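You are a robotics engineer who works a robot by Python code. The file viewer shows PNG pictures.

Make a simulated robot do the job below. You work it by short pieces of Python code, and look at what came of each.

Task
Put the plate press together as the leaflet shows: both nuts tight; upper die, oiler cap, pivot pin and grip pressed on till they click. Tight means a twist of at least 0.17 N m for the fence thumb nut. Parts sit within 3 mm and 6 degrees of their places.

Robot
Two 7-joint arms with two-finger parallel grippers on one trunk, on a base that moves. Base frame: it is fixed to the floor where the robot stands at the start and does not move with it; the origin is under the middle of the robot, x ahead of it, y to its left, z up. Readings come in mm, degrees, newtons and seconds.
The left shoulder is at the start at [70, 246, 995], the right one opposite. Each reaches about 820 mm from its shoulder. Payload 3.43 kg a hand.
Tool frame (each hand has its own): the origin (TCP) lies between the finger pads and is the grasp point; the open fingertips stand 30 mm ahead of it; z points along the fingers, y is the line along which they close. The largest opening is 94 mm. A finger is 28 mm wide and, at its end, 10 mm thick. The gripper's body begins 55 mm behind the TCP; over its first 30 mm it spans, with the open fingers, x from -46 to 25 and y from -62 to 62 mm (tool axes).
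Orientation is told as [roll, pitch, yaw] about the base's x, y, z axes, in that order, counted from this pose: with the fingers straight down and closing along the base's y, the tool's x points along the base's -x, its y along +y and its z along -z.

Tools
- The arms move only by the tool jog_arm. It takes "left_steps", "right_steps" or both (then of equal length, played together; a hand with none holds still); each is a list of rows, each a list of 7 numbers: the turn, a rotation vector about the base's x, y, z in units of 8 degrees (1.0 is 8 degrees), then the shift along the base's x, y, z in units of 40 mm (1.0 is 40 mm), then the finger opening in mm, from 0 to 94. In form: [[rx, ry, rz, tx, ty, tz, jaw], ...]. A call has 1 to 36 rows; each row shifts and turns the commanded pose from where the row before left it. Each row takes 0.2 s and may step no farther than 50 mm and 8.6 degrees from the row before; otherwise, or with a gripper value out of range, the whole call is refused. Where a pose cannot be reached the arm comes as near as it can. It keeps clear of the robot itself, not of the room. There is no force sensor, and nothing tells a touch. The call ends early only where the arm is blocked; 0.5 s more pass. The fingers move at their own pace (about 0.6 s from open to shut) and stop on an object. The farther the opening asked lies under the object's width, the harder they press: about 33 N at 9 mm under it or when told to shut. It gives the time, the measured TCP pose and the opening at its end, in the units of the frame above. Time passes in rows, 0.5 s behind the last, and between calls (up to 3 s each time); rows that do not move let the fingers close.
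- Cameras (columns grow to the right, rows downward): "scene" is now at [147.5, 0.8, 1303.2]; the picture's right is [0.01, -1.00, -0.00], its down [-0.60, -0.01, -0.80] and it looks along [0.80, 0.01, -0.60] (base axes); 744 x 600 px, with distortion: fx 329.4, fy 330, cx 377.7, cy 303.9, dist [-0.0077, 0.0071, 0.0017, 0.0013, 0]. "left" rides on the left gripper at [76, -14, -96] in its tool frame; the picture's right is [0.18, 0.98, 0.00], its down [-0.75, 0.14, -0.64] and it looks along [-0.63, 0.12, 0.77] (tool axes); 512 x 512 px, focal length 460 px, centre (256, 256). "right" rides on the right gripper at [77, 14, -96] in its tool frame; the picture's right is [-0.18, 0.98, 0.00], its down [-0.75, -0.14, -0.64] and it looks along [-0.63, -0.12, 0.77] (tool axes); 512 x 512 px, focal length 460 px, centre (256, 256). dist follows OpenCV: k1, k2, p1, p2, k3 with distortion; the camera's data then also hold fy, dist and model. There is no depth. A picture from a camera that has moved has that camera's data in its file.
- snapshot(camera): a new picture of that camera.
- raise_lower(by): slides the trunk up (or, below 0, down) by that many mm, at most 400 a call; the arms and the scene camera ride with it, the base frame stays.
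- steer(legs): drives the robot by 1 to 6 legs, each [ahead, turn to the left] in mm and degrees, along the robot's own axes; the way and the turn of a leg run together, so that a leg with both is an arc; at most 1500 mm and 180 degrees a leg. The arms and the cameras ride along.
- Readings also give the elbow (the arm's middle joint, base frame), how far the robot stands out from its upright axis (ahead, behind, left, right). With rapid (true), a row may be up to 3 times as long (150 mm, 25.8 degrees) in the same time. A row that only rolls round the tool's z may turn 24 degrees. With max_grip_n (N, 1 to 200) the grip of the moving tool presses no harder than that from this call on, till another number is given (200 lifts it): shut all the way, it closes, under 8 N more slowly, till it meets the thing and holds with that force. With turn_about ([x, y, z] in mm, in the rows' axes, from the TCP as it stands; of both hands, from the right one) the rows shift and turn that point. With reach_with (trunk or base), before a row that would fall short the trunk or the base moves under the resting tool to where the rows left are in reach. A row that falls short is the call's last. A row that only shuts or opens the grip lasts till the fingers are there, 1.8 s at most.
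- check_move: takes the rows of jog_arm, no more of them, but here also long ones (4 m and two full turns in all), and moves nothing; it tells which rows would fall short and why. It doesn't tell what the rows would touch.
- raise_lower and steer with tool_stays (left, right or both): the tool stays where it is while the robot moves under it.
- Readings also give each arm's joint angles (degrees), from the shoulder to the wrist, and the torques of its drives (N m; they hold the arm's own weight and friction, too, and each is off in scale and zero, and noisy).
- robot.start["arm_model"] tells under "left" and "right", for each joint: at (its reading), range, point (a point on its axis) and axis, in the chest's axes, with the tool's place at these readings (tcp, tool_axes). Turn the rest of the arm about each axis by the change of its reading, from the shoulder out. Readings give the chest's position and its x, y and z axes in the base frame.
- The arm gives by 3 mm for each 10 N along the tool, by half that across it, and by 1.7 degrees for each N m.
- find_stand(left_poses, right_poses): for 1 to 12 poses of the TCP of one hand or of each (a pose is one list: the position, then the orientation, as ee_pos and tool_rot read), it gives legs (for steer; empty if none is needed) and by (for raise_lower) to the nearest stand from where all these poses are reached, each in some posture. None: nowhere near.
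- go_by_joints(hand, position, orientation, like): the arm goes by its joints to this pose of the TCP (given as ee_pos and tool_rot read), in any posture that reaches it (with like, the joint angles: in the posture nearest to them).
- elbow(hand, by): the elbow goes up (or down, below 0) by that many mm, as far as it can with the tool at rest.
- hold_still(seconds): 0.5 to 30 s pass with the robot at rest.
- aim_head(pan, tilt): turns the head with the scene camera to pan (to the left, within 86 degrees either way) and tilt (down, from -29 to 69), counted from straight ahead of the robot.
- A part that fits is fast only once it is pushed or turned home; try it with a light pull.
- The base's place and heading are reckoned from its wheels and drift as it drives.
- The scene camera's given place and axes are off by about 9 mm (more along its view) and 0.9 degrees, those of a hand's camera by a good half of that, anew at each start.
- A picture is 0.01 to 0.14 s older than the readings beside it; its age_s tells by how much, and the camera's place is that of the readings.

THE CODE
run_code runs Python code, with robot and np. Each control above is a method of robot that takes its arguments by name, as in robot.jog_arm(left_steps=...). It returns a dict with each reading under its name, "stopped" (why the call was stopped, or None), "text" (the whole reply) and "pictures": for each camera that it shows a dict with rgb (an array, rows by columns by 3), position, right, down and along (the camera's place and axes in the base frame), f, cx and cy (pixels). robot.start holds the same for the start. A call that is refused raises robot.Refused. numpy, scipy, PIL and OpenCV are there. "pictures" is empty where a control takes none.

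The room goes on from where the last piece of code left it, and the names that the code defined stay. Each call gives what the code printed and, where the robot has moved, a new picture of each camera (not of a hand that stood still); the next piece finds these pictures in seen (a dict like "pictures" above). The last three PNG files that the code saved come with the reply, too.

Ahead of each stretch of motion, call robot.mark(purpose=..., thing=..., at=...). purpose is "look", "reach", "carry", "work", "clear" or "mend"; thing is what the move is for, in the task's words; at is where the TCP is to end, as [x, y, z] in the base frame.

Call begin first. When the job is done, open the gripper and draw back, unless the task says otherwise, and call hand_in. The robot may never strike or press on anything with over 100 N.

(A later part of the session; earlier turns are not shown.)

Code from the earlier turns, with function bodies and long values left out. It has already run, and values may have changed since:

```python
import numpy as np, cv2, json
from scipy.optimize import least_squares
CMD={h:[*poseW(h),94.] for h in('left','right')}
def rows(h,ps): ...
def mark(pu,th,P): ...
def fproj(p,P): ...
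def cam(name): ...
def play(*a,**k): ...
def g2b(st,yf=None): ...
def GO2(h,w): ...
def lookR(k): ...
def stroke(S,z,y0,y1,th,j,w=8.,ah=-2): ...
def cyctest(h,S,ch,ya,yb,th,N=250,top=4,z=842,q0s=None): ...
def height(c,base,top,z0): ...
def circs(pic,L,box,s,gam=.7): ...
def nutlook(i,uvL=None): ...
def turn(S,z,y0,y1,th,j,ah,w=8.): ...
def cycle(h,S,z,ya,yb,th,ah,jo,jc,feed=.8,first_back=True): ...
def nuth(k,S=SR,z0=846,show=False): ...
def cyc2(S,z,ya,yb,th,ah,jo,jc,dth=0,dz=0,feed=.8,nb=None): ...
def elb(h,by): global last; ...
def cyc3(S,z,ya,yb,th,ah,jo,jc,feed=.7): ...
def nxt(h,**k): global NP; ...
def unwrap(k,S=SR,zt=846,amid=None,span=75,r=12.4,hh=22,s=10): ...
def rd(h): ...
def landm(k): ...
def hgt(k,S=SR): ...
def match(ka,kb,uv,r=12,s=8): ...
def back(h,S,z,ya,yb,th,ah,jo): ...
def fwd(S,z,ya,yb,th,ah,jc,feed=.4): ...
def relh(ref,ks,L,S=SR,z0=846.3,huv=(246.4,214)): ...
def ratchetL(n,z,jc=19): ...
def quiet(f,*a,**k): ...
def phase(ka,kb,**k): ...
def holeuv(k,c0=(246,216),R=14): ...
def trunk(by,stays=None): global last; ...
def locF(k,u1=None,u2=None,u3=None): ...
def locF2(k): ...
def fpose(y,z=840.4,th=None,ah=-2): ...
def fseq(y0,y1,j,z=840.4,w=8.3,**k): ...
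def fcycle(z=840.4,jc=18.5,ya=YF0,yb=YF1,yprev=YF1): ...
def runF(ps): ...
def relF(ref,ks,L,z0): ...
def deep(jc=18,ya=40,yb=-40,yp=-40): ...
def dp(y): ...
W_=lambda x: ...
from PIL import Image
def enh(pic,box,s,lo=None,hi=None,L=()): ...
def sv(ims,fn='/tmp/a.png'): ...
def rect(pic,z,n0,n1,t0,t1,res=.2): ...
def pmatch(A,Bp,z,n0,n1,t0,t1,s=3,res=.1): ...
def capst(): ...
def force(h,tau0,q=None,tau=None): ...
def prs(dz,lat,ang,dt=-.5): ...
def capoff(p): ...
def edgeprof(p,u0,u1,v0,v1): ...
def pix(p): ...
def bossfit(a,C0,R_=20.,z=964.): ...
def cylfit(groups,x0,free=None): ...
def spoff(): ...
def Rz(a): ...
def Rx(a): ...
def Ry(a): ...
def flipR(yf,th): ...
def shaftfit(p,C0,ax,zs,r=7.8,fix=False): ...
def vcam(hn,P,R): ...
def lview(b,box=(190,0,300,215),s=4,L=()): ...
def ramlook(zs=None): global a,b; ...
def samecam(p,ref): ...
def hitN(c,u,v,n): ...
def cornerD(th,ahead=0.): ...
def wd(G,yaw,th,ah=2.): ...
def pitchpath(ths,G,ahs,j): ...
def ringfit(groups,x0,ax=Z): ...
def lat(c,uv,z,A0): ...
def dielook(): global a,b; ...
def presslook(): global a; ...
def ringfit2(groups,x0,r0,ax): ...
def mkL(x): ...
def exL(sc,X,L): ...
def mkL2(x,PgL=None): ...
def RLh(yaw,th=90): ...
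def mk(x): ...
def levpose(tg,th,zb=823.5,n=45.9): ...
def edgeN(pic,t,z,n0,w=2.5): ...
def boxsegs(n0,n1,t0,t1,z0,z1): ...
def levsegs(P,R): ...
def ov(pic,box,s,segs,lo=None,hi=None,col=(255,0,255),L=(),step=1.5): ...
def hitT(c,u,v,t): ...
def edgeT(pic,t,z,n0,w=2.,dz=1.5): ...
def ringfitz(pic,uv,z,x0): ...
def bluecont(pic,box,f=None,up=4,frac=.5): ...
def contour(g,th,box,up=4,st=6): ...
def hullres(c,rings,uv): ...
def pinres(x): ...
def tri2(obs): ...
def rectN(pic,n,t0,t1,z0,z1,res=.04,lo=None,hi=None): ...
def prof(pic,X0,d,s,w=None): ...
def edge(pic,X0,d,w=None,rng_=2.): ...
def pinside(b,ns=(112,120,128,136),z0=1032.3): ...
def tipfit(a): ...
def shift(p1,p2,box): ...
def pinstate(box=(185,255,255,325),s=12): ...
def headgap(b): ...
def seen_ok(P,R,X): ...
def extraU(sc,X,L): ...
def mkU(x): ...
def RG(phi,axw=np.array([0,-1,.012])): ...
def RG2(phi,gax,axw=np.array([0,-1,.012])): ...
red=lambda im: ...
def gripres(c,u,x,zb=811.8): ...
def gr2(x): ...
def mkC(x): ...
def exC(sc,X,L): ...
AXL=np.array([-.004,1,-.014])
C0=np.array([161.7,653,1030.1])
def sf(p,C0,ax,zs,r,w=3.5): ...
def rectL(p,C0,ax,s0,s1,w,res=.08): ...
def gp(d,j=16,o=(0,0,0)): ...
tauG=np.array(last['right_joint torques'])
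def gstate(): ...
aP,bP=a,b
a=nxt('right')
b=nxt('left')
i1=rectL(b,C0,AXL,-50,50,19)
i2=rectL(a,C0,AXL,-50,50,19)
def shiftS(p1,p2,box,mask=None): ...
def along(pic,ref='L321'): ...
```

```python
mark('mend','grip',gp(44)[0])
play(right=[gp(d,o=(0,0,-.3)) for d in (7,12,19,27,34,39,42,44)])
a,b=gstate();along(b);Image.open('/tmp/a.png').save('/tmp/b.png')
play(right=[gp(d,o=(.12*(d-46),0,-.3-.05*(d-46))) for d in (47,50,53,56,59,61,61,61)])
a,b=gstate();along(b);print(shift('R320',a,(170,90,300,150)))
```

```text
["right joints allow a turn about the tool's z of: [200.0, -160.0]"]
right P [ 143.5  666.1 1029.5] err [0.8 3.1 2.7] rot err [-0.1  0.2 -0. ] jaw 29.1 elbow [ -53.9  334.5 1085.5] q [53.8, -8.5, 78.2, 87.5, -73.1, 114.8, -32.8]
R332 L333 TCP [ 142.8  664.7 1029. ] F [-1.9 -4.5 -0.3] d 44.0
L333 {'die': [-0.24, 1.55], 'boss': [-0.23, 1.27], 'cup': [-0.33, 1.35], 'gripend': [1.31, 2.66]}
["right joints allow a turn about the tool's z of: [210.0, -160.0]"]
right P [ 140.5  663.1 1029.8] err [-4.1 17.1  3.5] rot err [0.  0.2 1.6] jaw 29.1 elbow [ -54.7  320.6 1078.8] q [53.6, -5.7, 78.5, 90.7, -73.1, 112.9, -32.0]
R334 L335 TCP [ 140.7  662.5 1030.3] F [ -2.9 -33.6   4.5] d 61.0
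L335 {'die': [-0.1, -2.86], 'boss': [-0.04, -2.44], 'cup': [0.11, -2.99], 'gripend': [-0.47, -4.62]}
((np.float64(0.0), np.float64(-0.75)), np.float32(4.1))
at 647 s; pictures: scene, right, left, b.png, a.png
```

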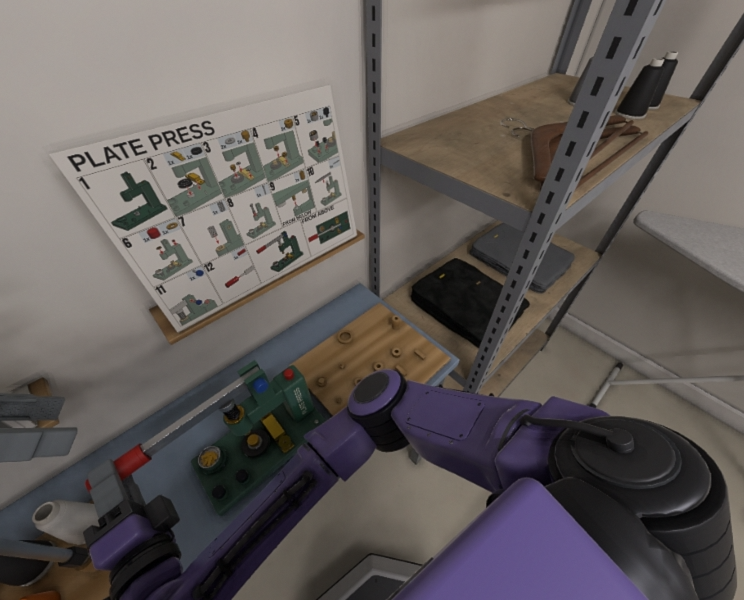

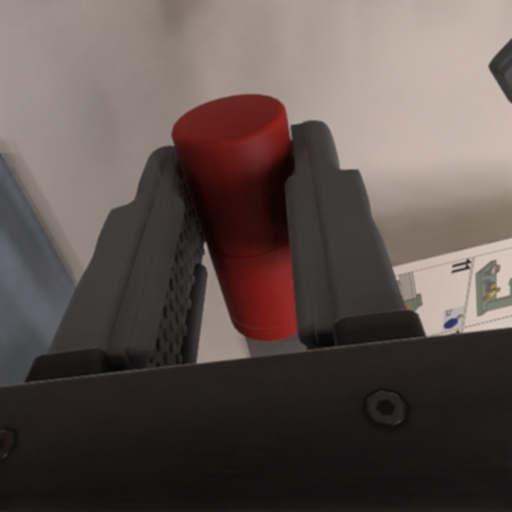

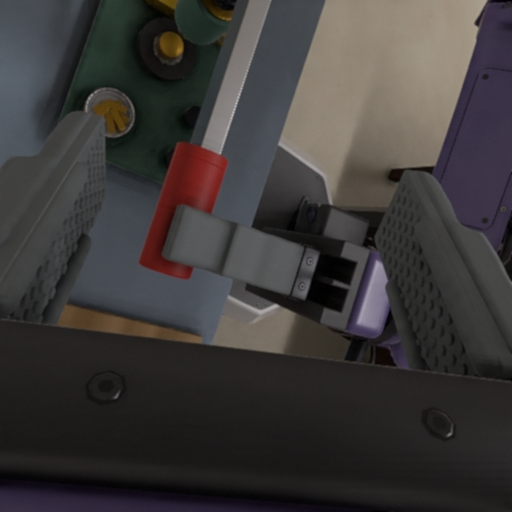

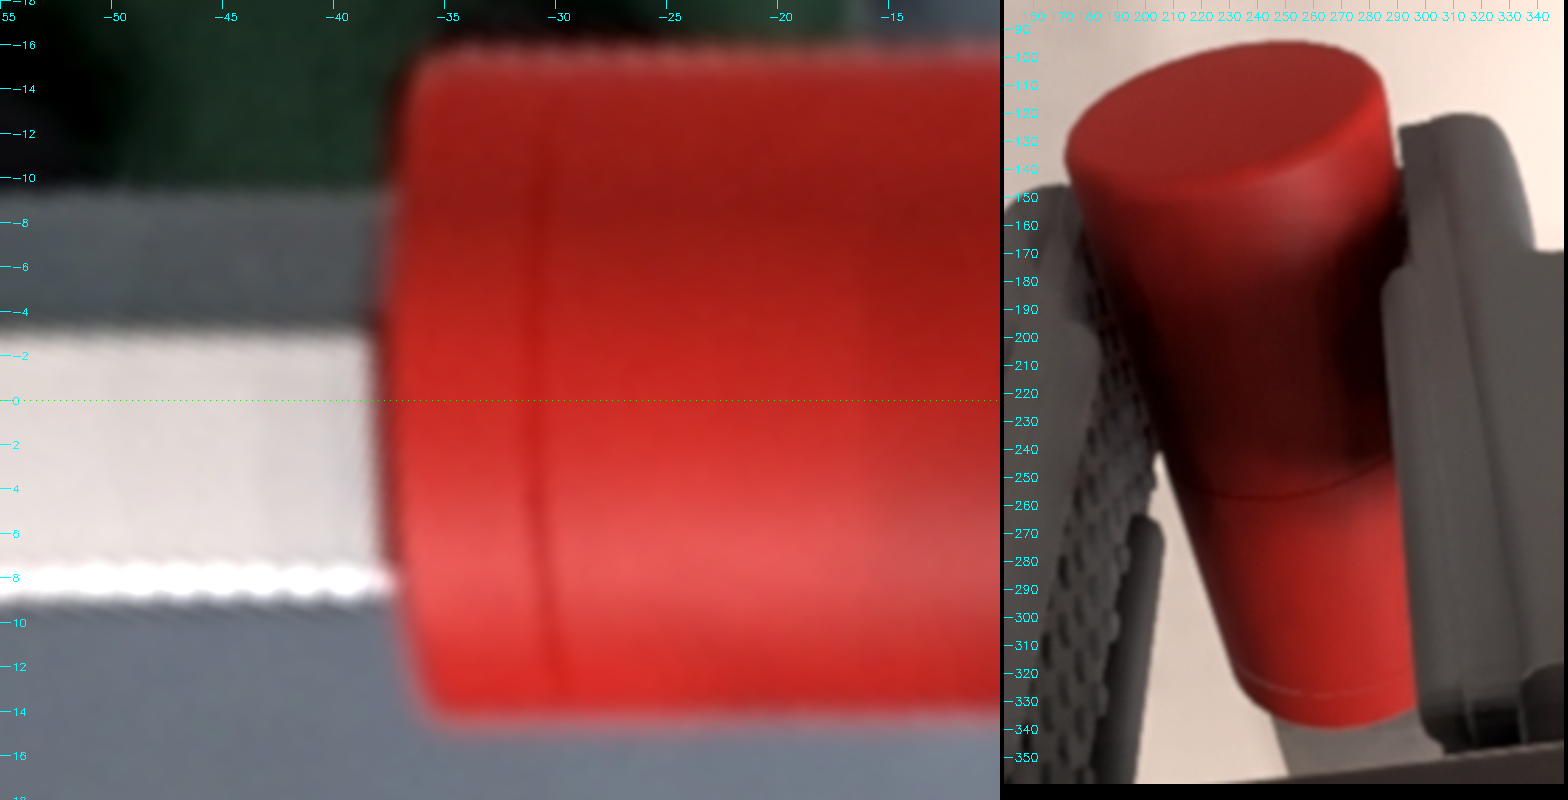

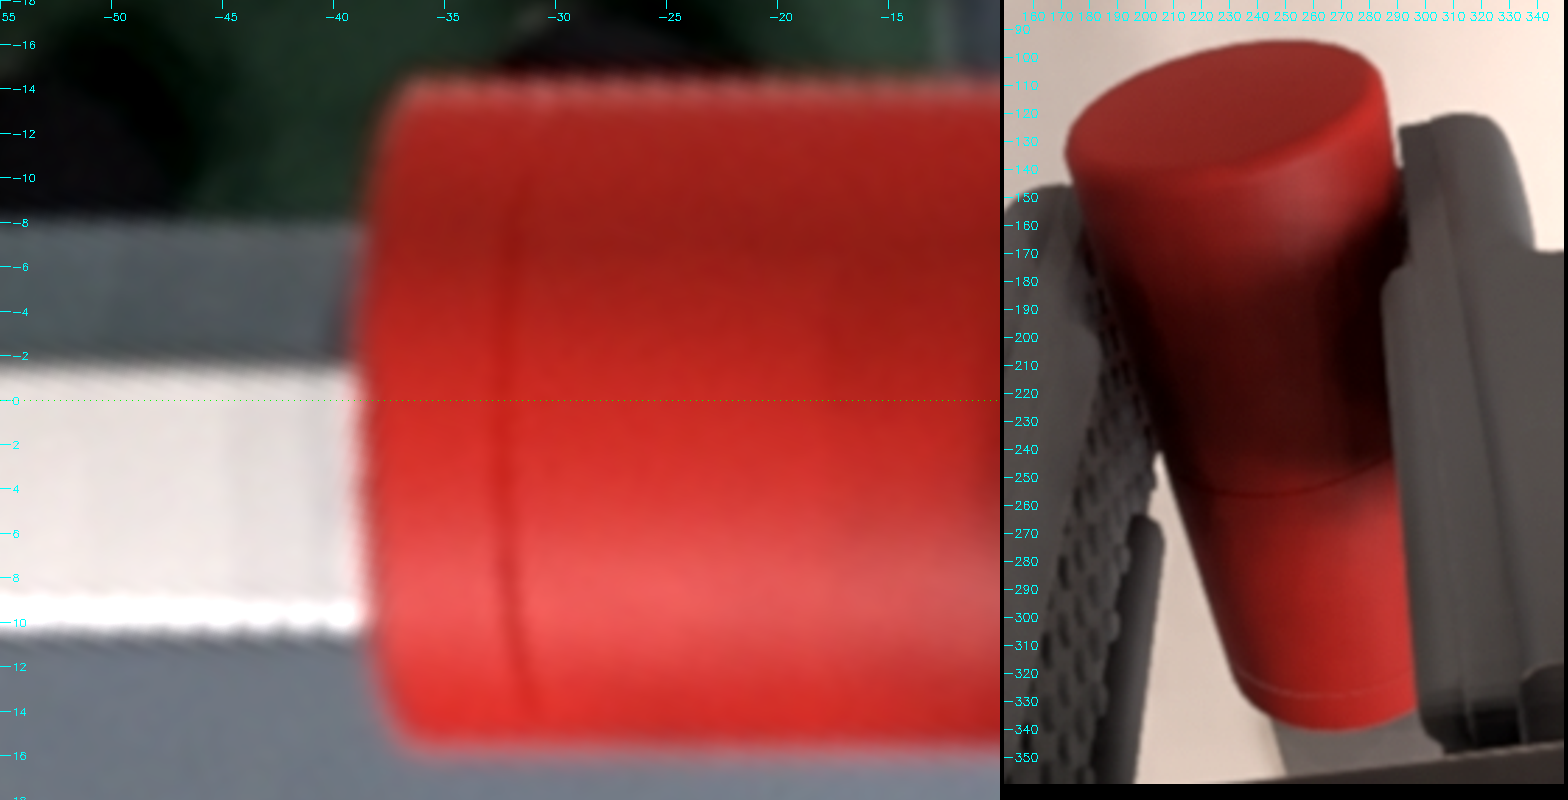

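```python
play(right=[gp(55,o=(1,0,-.6)),gp(49,o=(.4,0,-.4)),gp(44,o=(0,0,-.3)),gp(41,o=(0,0,-.3)),gp(39.5,o=(0,0,-.3)),gp(39.5,o=(0,0,-.3))])
a,b=gstate();along(b);Image.open('/tmp/a.png').save('/tmp/b.png')
play(right=[gp(38.3,o=(0,0,-.3)),gp(38.3,o=(0,0,-.3))])
a,b=gstate();along(b)
```

```text
["right joints allow a turn about the tool's z of: [200.0, -160.0]"]
right P [ 144.   664.9 1029.5] err [ 1.3 -2.6  2.7] rot err [-0.2  0.2 -0.2] jaw 29.1 elbow [ -55.8  337.2 1084.2] q [53.3, -9.0, 78.5, 86.5, -73.2, 114.2, -32.8]
R336 L337 TCP [ 144.6  664.  1029.3] F [-0.3  5.4 -3.5] d 39.5
L337 {'die': [0.18, 2.42], 'boss': [0.1, 2.19], 'cup': [-0.01, 2.4], 'gripend': [3.2, 4.18]}
["right joints allow a turn about the tool's z of: [200.0, -160.0]"]
right P [ 143.1  668.9 1029.7] err [0.4 0.2 3. ] rot err [ 0.1  0.2 -0. ] jaw 29.1 elbow [ -57.3  336.8 1083. ] q [53.2, -9.5, 78.5, 86.1, -73.2, 114.4, -32.7]
R338 L339 TCP [ 143.1  668.8 1028.5] F [ 0.8  1.2 -1.9] d 38.3
L339 {'die': [-0.2, 2.5], 'boss': [-0.07, 2.09], 'cup': [-0.23, 2.44], 'gripend': [1.92, 7.87]}
at 650 s; pictures: scene, right, left, b.png, a.png
```

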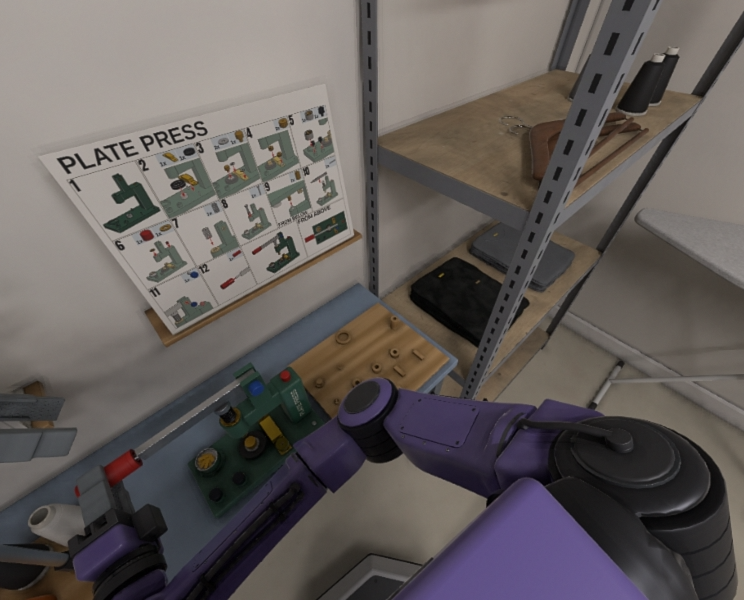

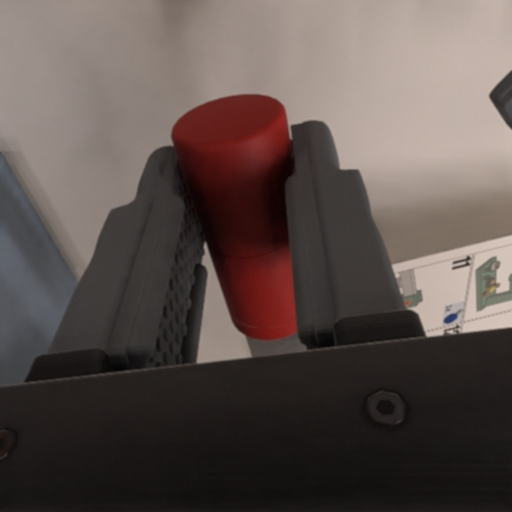

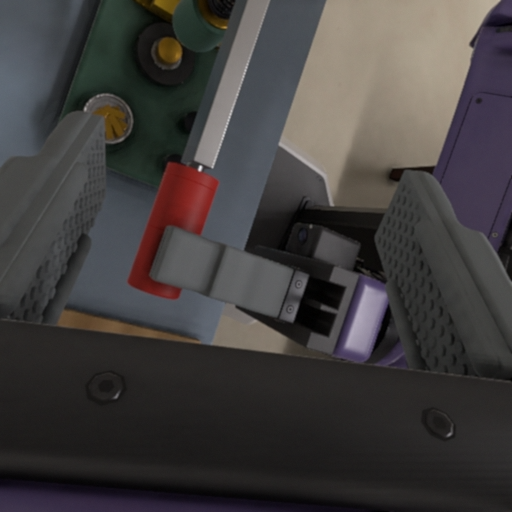

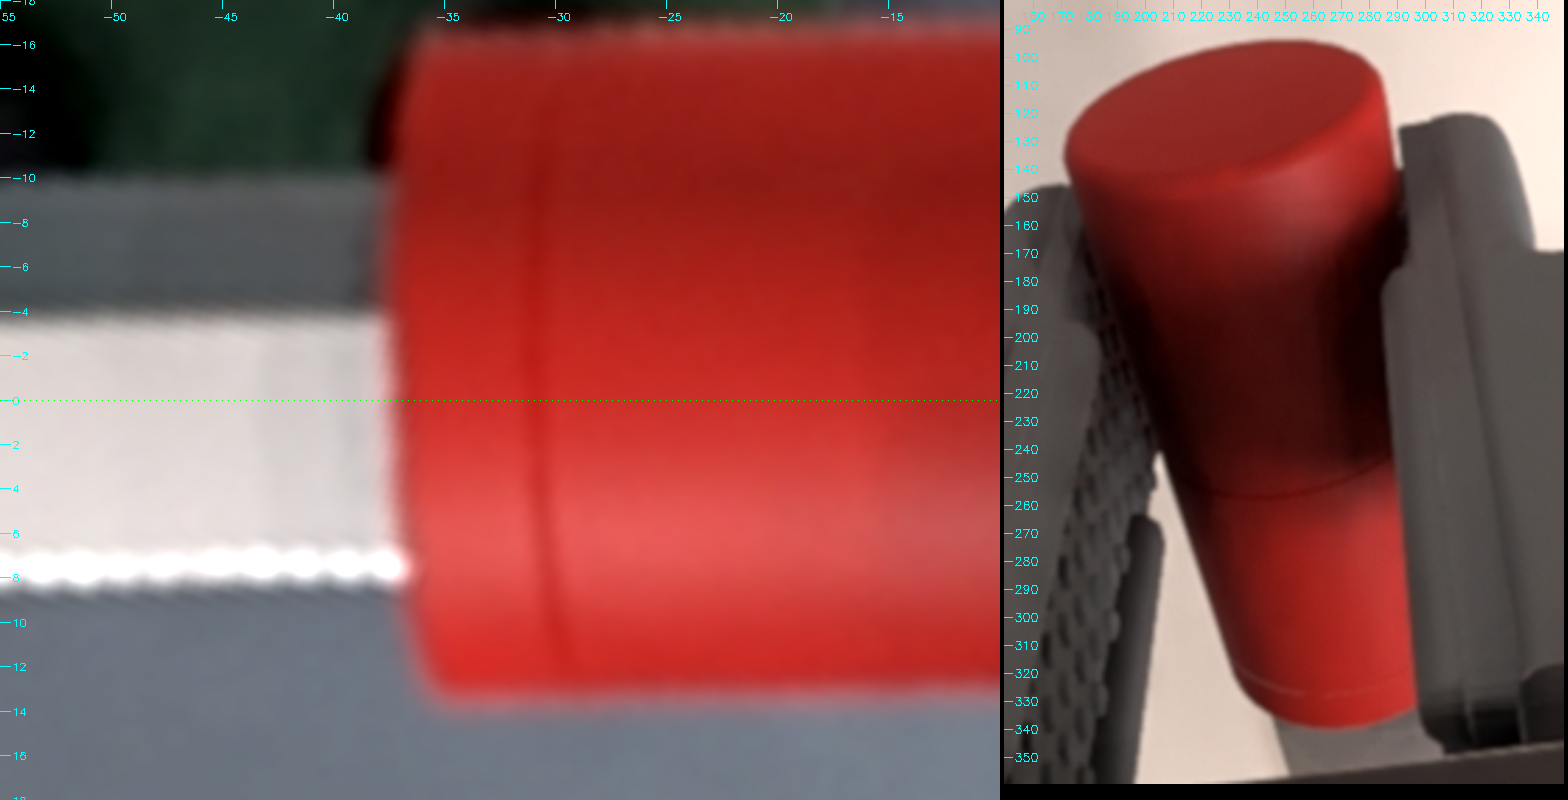

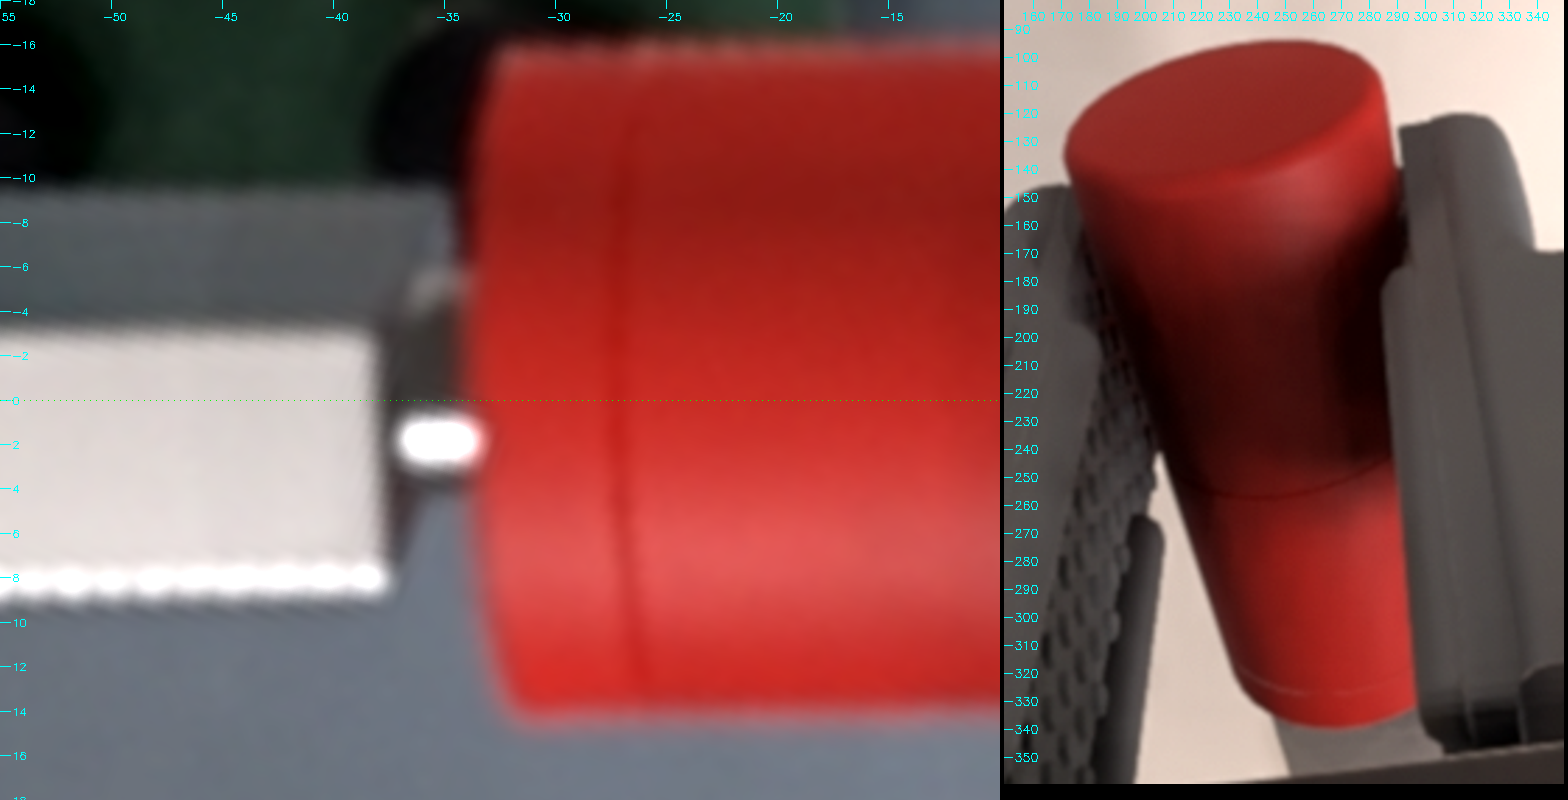

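```python
back=[gp(d,o=(0,0,-.8)) for d in (29,17,5,-3)]
print(robot.check_move(right_steps=rows('right',back))['text'])
mark('mend','grip',gp(-3)[0])
play(right=back)
a=nxt('right');b=nxt('left');Image.fromarray(np.vstack([rectL(b,C0,AXL,-50,50,19),rectL(a,C0,AXL,-50,50,19)])).save('/tmp/b.png')
```

```text
right hand would fall short: row 4 (row 4: the arm would meet the robot's body; short by 4.0 mm and 0.0 degrees; the last pose is in reach with the trunk moved by -50.0 mm; with reach_with the robot looks for a place from which the rows are in reach)
["right hand out of reach, approached as far as the arm can: row 4 (row 4: the arm would meet the robot's body; short by 4.0 mm and 0.0 degrees)", "right joints allow a turn about the tool's z of: [10.0, -100.0]"]
right P [ 141.9  707.6 1028.6] err [-0.7 -2.3  2.9] rot err [ 0.   0.2 -0.2] jaw 29.1 elbow [ -63.2  377.4 1084.3] q [52.2, -17.1, 78.1, 77.1, -71.8, 113.0, -31.1]
at 651 s; pictures: scene, right, b.png
```

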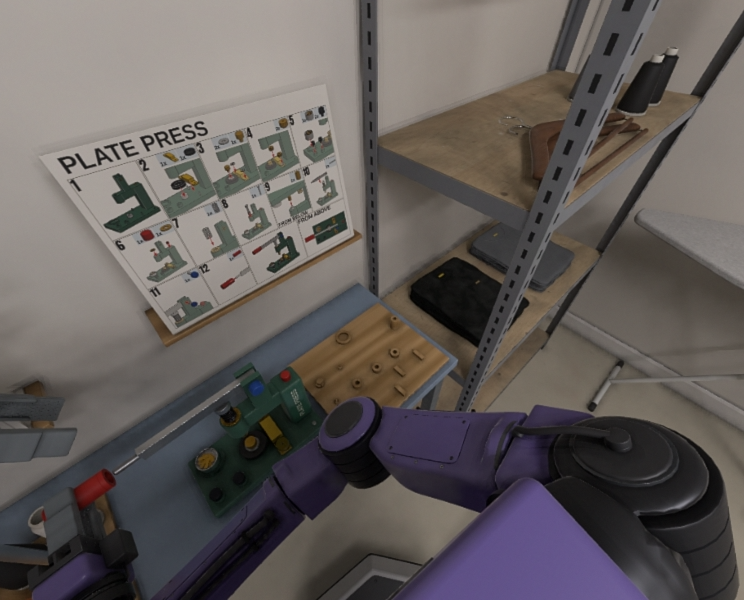

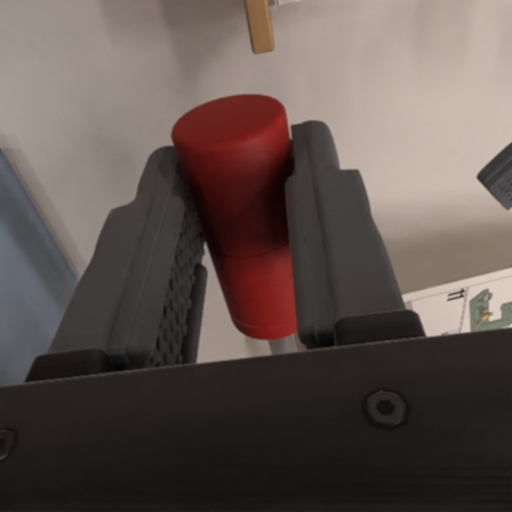

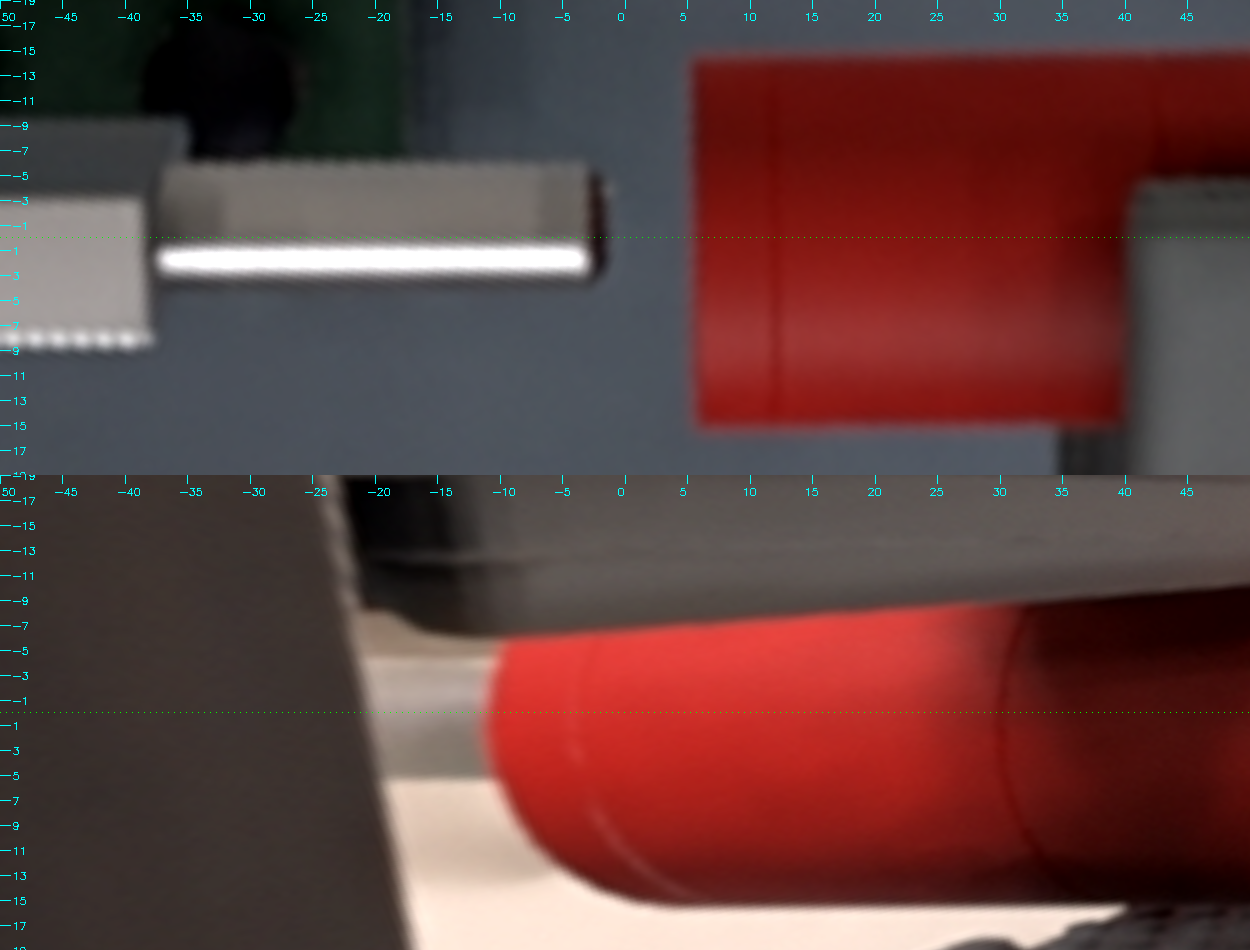

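```python
mark('mend','grip',gp(44)[0])
play(right=[gp(d,o=(.5,0,-.3)) for d in (3,9,15,21,27,33)])
a,b=gstate();along(b)
```

```text
["right joints allow a turn about the tool's z of: [200.0, -160.0]"]
right P [ 143.2  670.5 1030.2] err [-0.  -3.4  3.5] rot err [ 0.   0.3 -0.1] jaw 29.1 elbow [ -53.3  342.5 1083.1] q [53.3, -9.7, 78.5, 85.9, -73.0, 114.3, -32.6]
R342 L343 TCP [ 144.1  669.9 1029.9] F [-0.2 -1.7  0.6] d 33.0
L343 {'die': [-0.08, 2.22], 'boss': [-0.02, 1.83], 'cup': [-0.42, 1.99], 'gripend': [2.33, 9.01]}
at 652 s; pictures: scene, right, a.png
```

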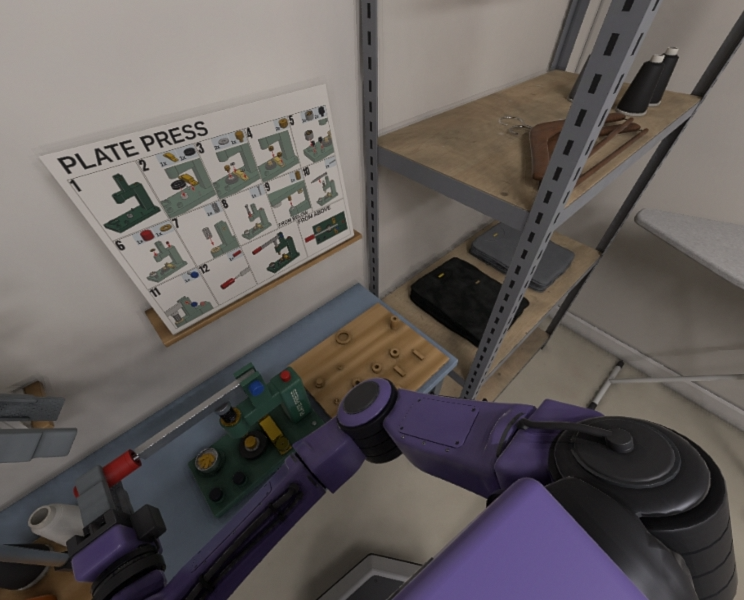

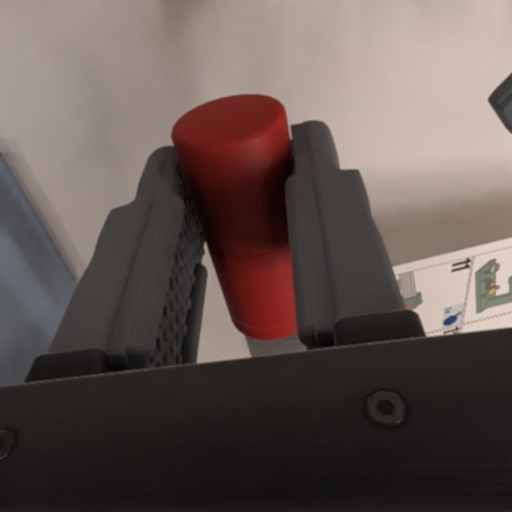

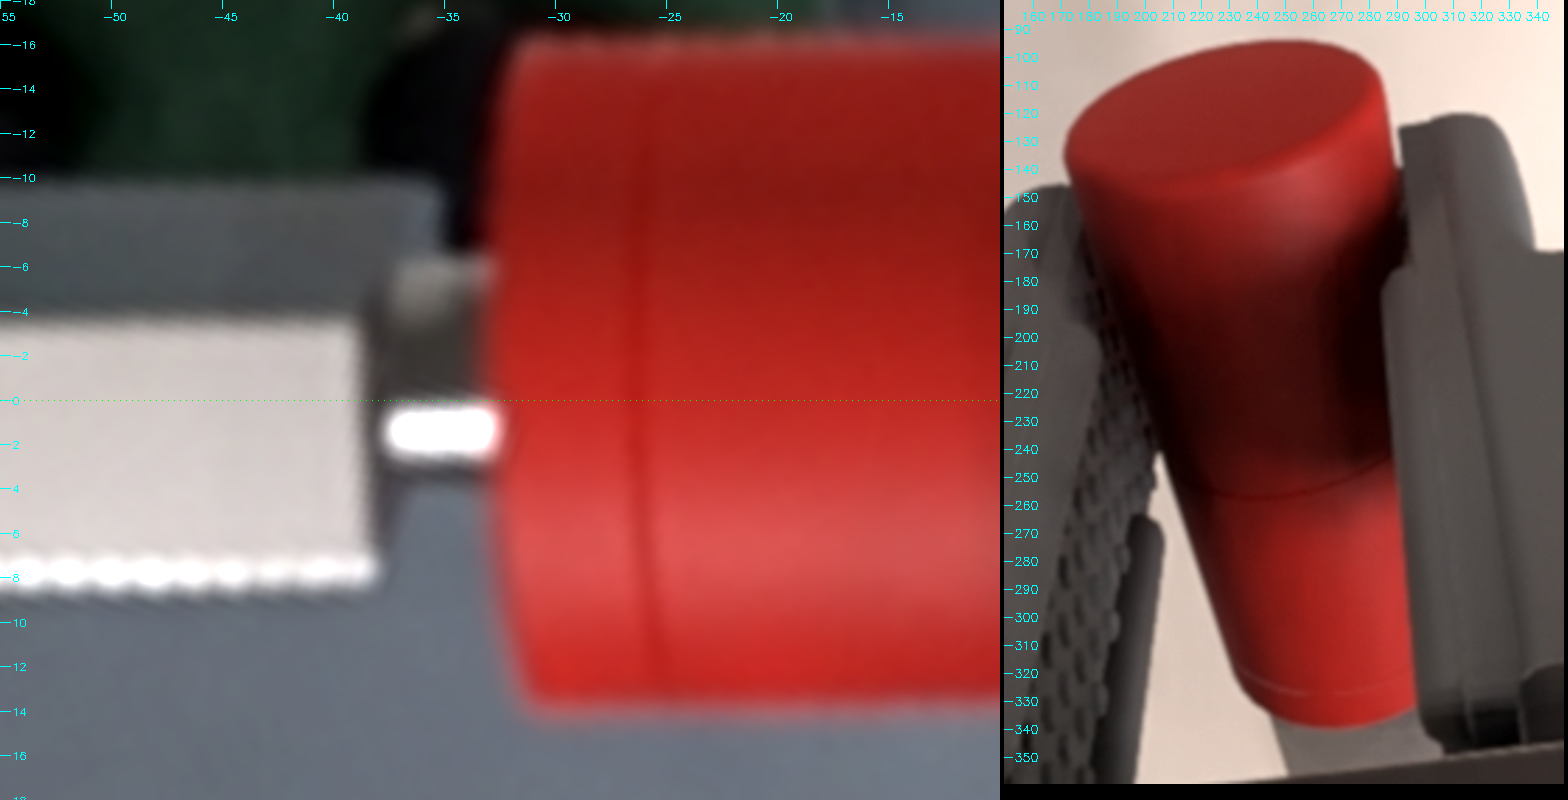

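```python
CMD['right'][0]=CMD['right'][0]+[0,-4.3,.7]
ims=[]
for ds in((42,44.5),(46,),(47.5,)):
    play(right=[gp(d,o=(0,0,-.3)) for d in ds]);a,b=gstate();along(b);ims.append(rectL(b,C0,AXL,-45,-27,14,.04))
sv(ims,'/tmp/b.png')
play(right=[gp(d,o=(.14*(d-46),0,-.3-.06*(d-46))) for d in (51,55,59,62,65,66,66)])
a,b=gstate();along(b);print(shift('R320',a,(170,90,300,150)))
```

```text
["right joints allow a turn about the tool's z of: [200.0, -160.0]"]
right P [ 141.3  664.8 1028.5] err [-1.5  2.4  1.7] rot err [-0.1  0.1 -0. ] jaw 29.1 elbow [ -54.6  336.9 1083.6] q [53.6, -8.5, 78.3, 87.4, -73.3, 114.7, -32.8]
R344 L345 TCP [ 141.9  663.5 1027.7] F [-1.8 -4.4 -0.6] d 44.5
L345 {'die': [-0.22, 1.56], 'boss': [-0.25, 1.29], 'cup': [-0.31, 1.43], 'gripend': [1.09, 2.81]}
["right joints allow a turn about the tool's z of: [200.0, -160.0]"]
right P [ 142.3  664.2 1028.6] err [-0.4  3.2  1.8] rot err [-0.1  0.2  0.2] jaw 29.1 elbow [ -51.   333.2 1081.8] q [53.7, -8.2, 78.2, 87.7, -73.2, 114.5, -32.7]
R346 L347 TCP [ 142.7  662.7 1029.4] F [-2.7 -5.9  0.4] d 46.0
L347 {'die': [-0.39, 1.61], 'boss': [-0.31, 1.29], 'cup': [-0.42, 1.5], 'gripend': [1.16, 1.99]}
["right joints allow a turn about the tool's z of: [200.0, -160.0]"]
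right P [ 141.4  663.5 1028.5] err [-1.4  4.   1.6] rot err [-0.2  0.3  0.3] jaw 29.1 elbow [ -53.5  333.8 1083.4] q [53.7, -7.9, 78.1, 88.1, -73.2, 114.5, -32.7]
R348 L349 TCP [ 142.4  662.9 1029.2] F [-2.1 -7.9  0.2] d 47.5
L349 {'die': [-0.3, 0.82], 'boss': [-0.23, 0.65], 'cup': [-0.28, 0.83], 'gripend': [0.41, 1.02]}
["right joints allow a turn about the tool's z of: [200.0, -170.0]"]
right P [ 140.8  662.2 1028.5] err [-4.9 21.2  2.6] rot err [-0.5  0.1  2.2] jaw 29.1 elbow [ -51.8  312.6 1081.2] q [54.1, -4.2, 78.3, 92.3, -72.9, 112.6, -31.6]
R350 L351 TCP [ 141.3  661.2 1028.7] F [ -2.8 -36.5   4.1] d 66.0
L351 {'die': [-0.65, -4.81], 'boss': [-0.53, -3.98], 'cup': [-0.48, -4.88], 'gripend': [-0.28, -7.45]}
((np.float64(0.0), np.float64(-2.25)), np.float32(7.1))
at 656 s; pictures: scene, right, left, b.png, a.png
```

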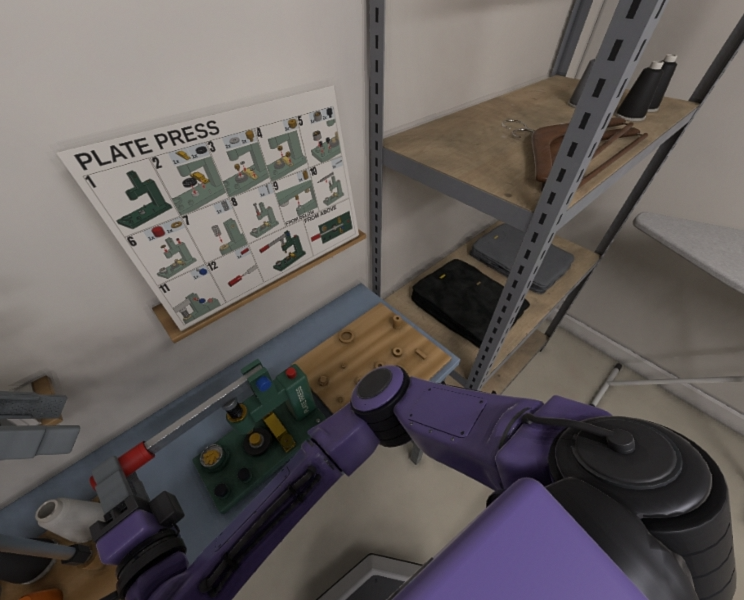

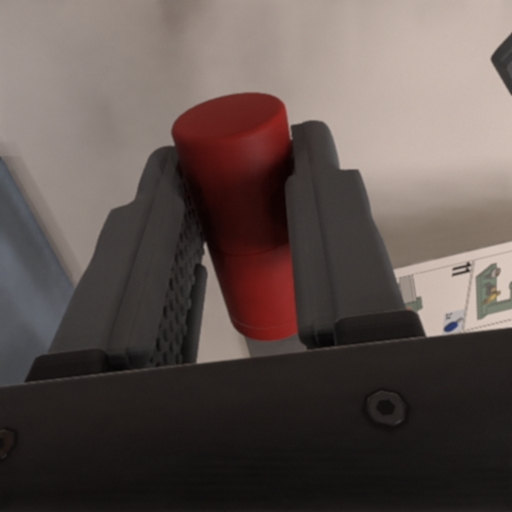

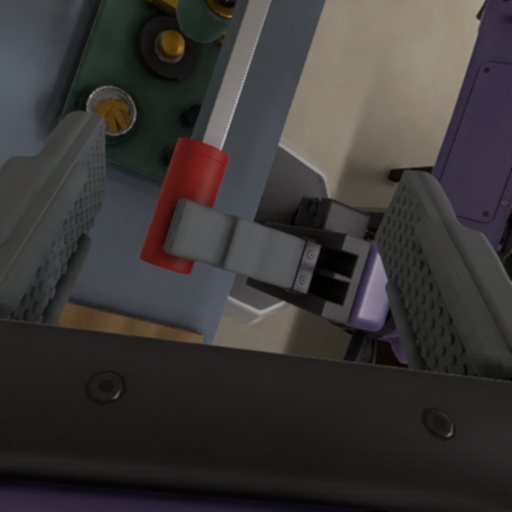

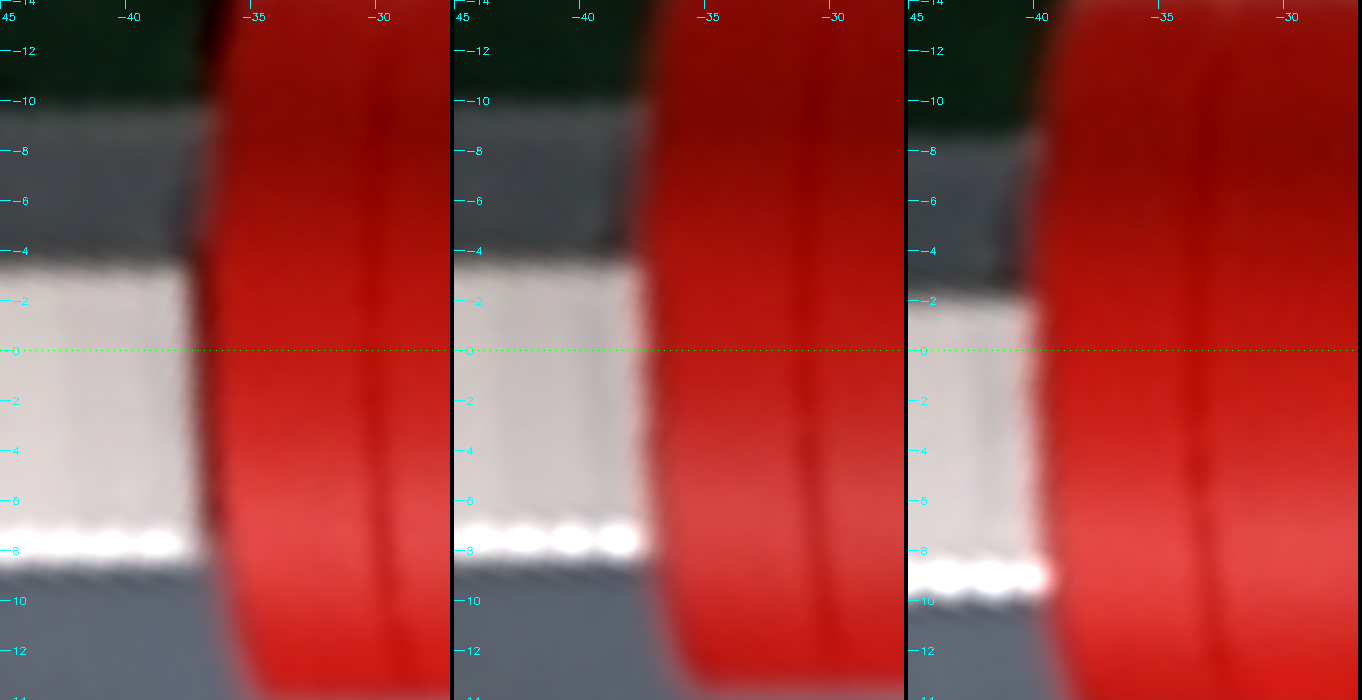

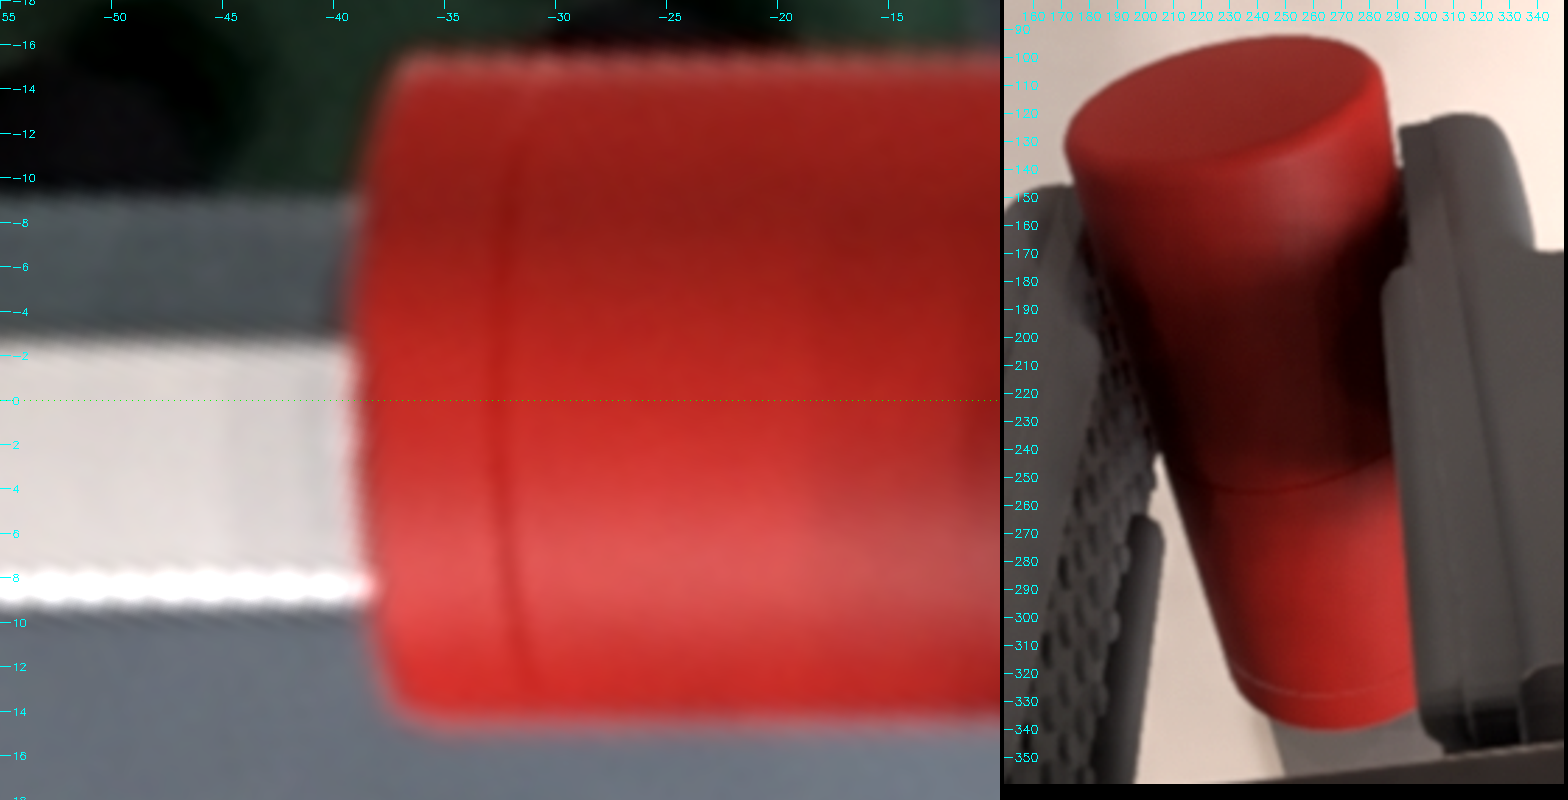

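```python
play(right=[gp(59,o=(1.8,0,-1)),gp(52,o=(.8,0,-.6)),gp(46,o=(0,0,-.3)),gp(42.5,o=(0,0,-.3)),gp(40.5,o=(0,0,-.3)),gp(40.5,o=(0,0,-.3))])
a,b=gstate();along(b);Image.open('/tmp/a.png').save('/tmp/b.png')
play(right=[gp(38,o=(0,0,-.3)),gp(38,o=(0,0,-.3))])
a,b=gstate();along(b)
```

```text
["right joints allow a turn about the tool's z of: [200.0, -160.0]"]
right P [ 143.6  664.8 1029.9] err [ 0.8 -1.6  3.1] rot err [-0.3  0.3 -0.1] jaw 29.1 elbow [ -57.2  336.7 1084.1] q [53.4, -8.8, 78.4, 86.8, -73.3, 114.5, -32.9]
R352 L353 TCP [ 143.7  663.7 1030.1] F [-1.1  4.2 -3.6] d 40.5
L353 {'die': [0.28, 1.95], 'boss': [0.21, 1.67], 'cup': [0.1, 1.75], 'gripend': [2.77, 3.18]}
["right joints allow a turn about the tool's z of: [200.0, -160.0]"]
right P [ 141.1  668.5 1028.4] err [-1.6 -0.5  1.7] rot err [-0.2  0.2  0.1] jaw 29.1 elbow [ -57.4  338.4 1078.4] q [53.3, -9.3, 78.3, 86.4, -73.3, 114.5, -32.9]
R354 L355 TCP [ 142.3  668.3 1027.7] F [-1.5 -1.3 -1.6] d 38.0
L355 {'die': [-0.19, 1.53], 'boss': [-0.17, 1.32], 'cup': [-0.15, 1.22], 'gripend': [1.14, 7.71]}
at 658 s; pictures: scene, right, left, b.png, a.png
```

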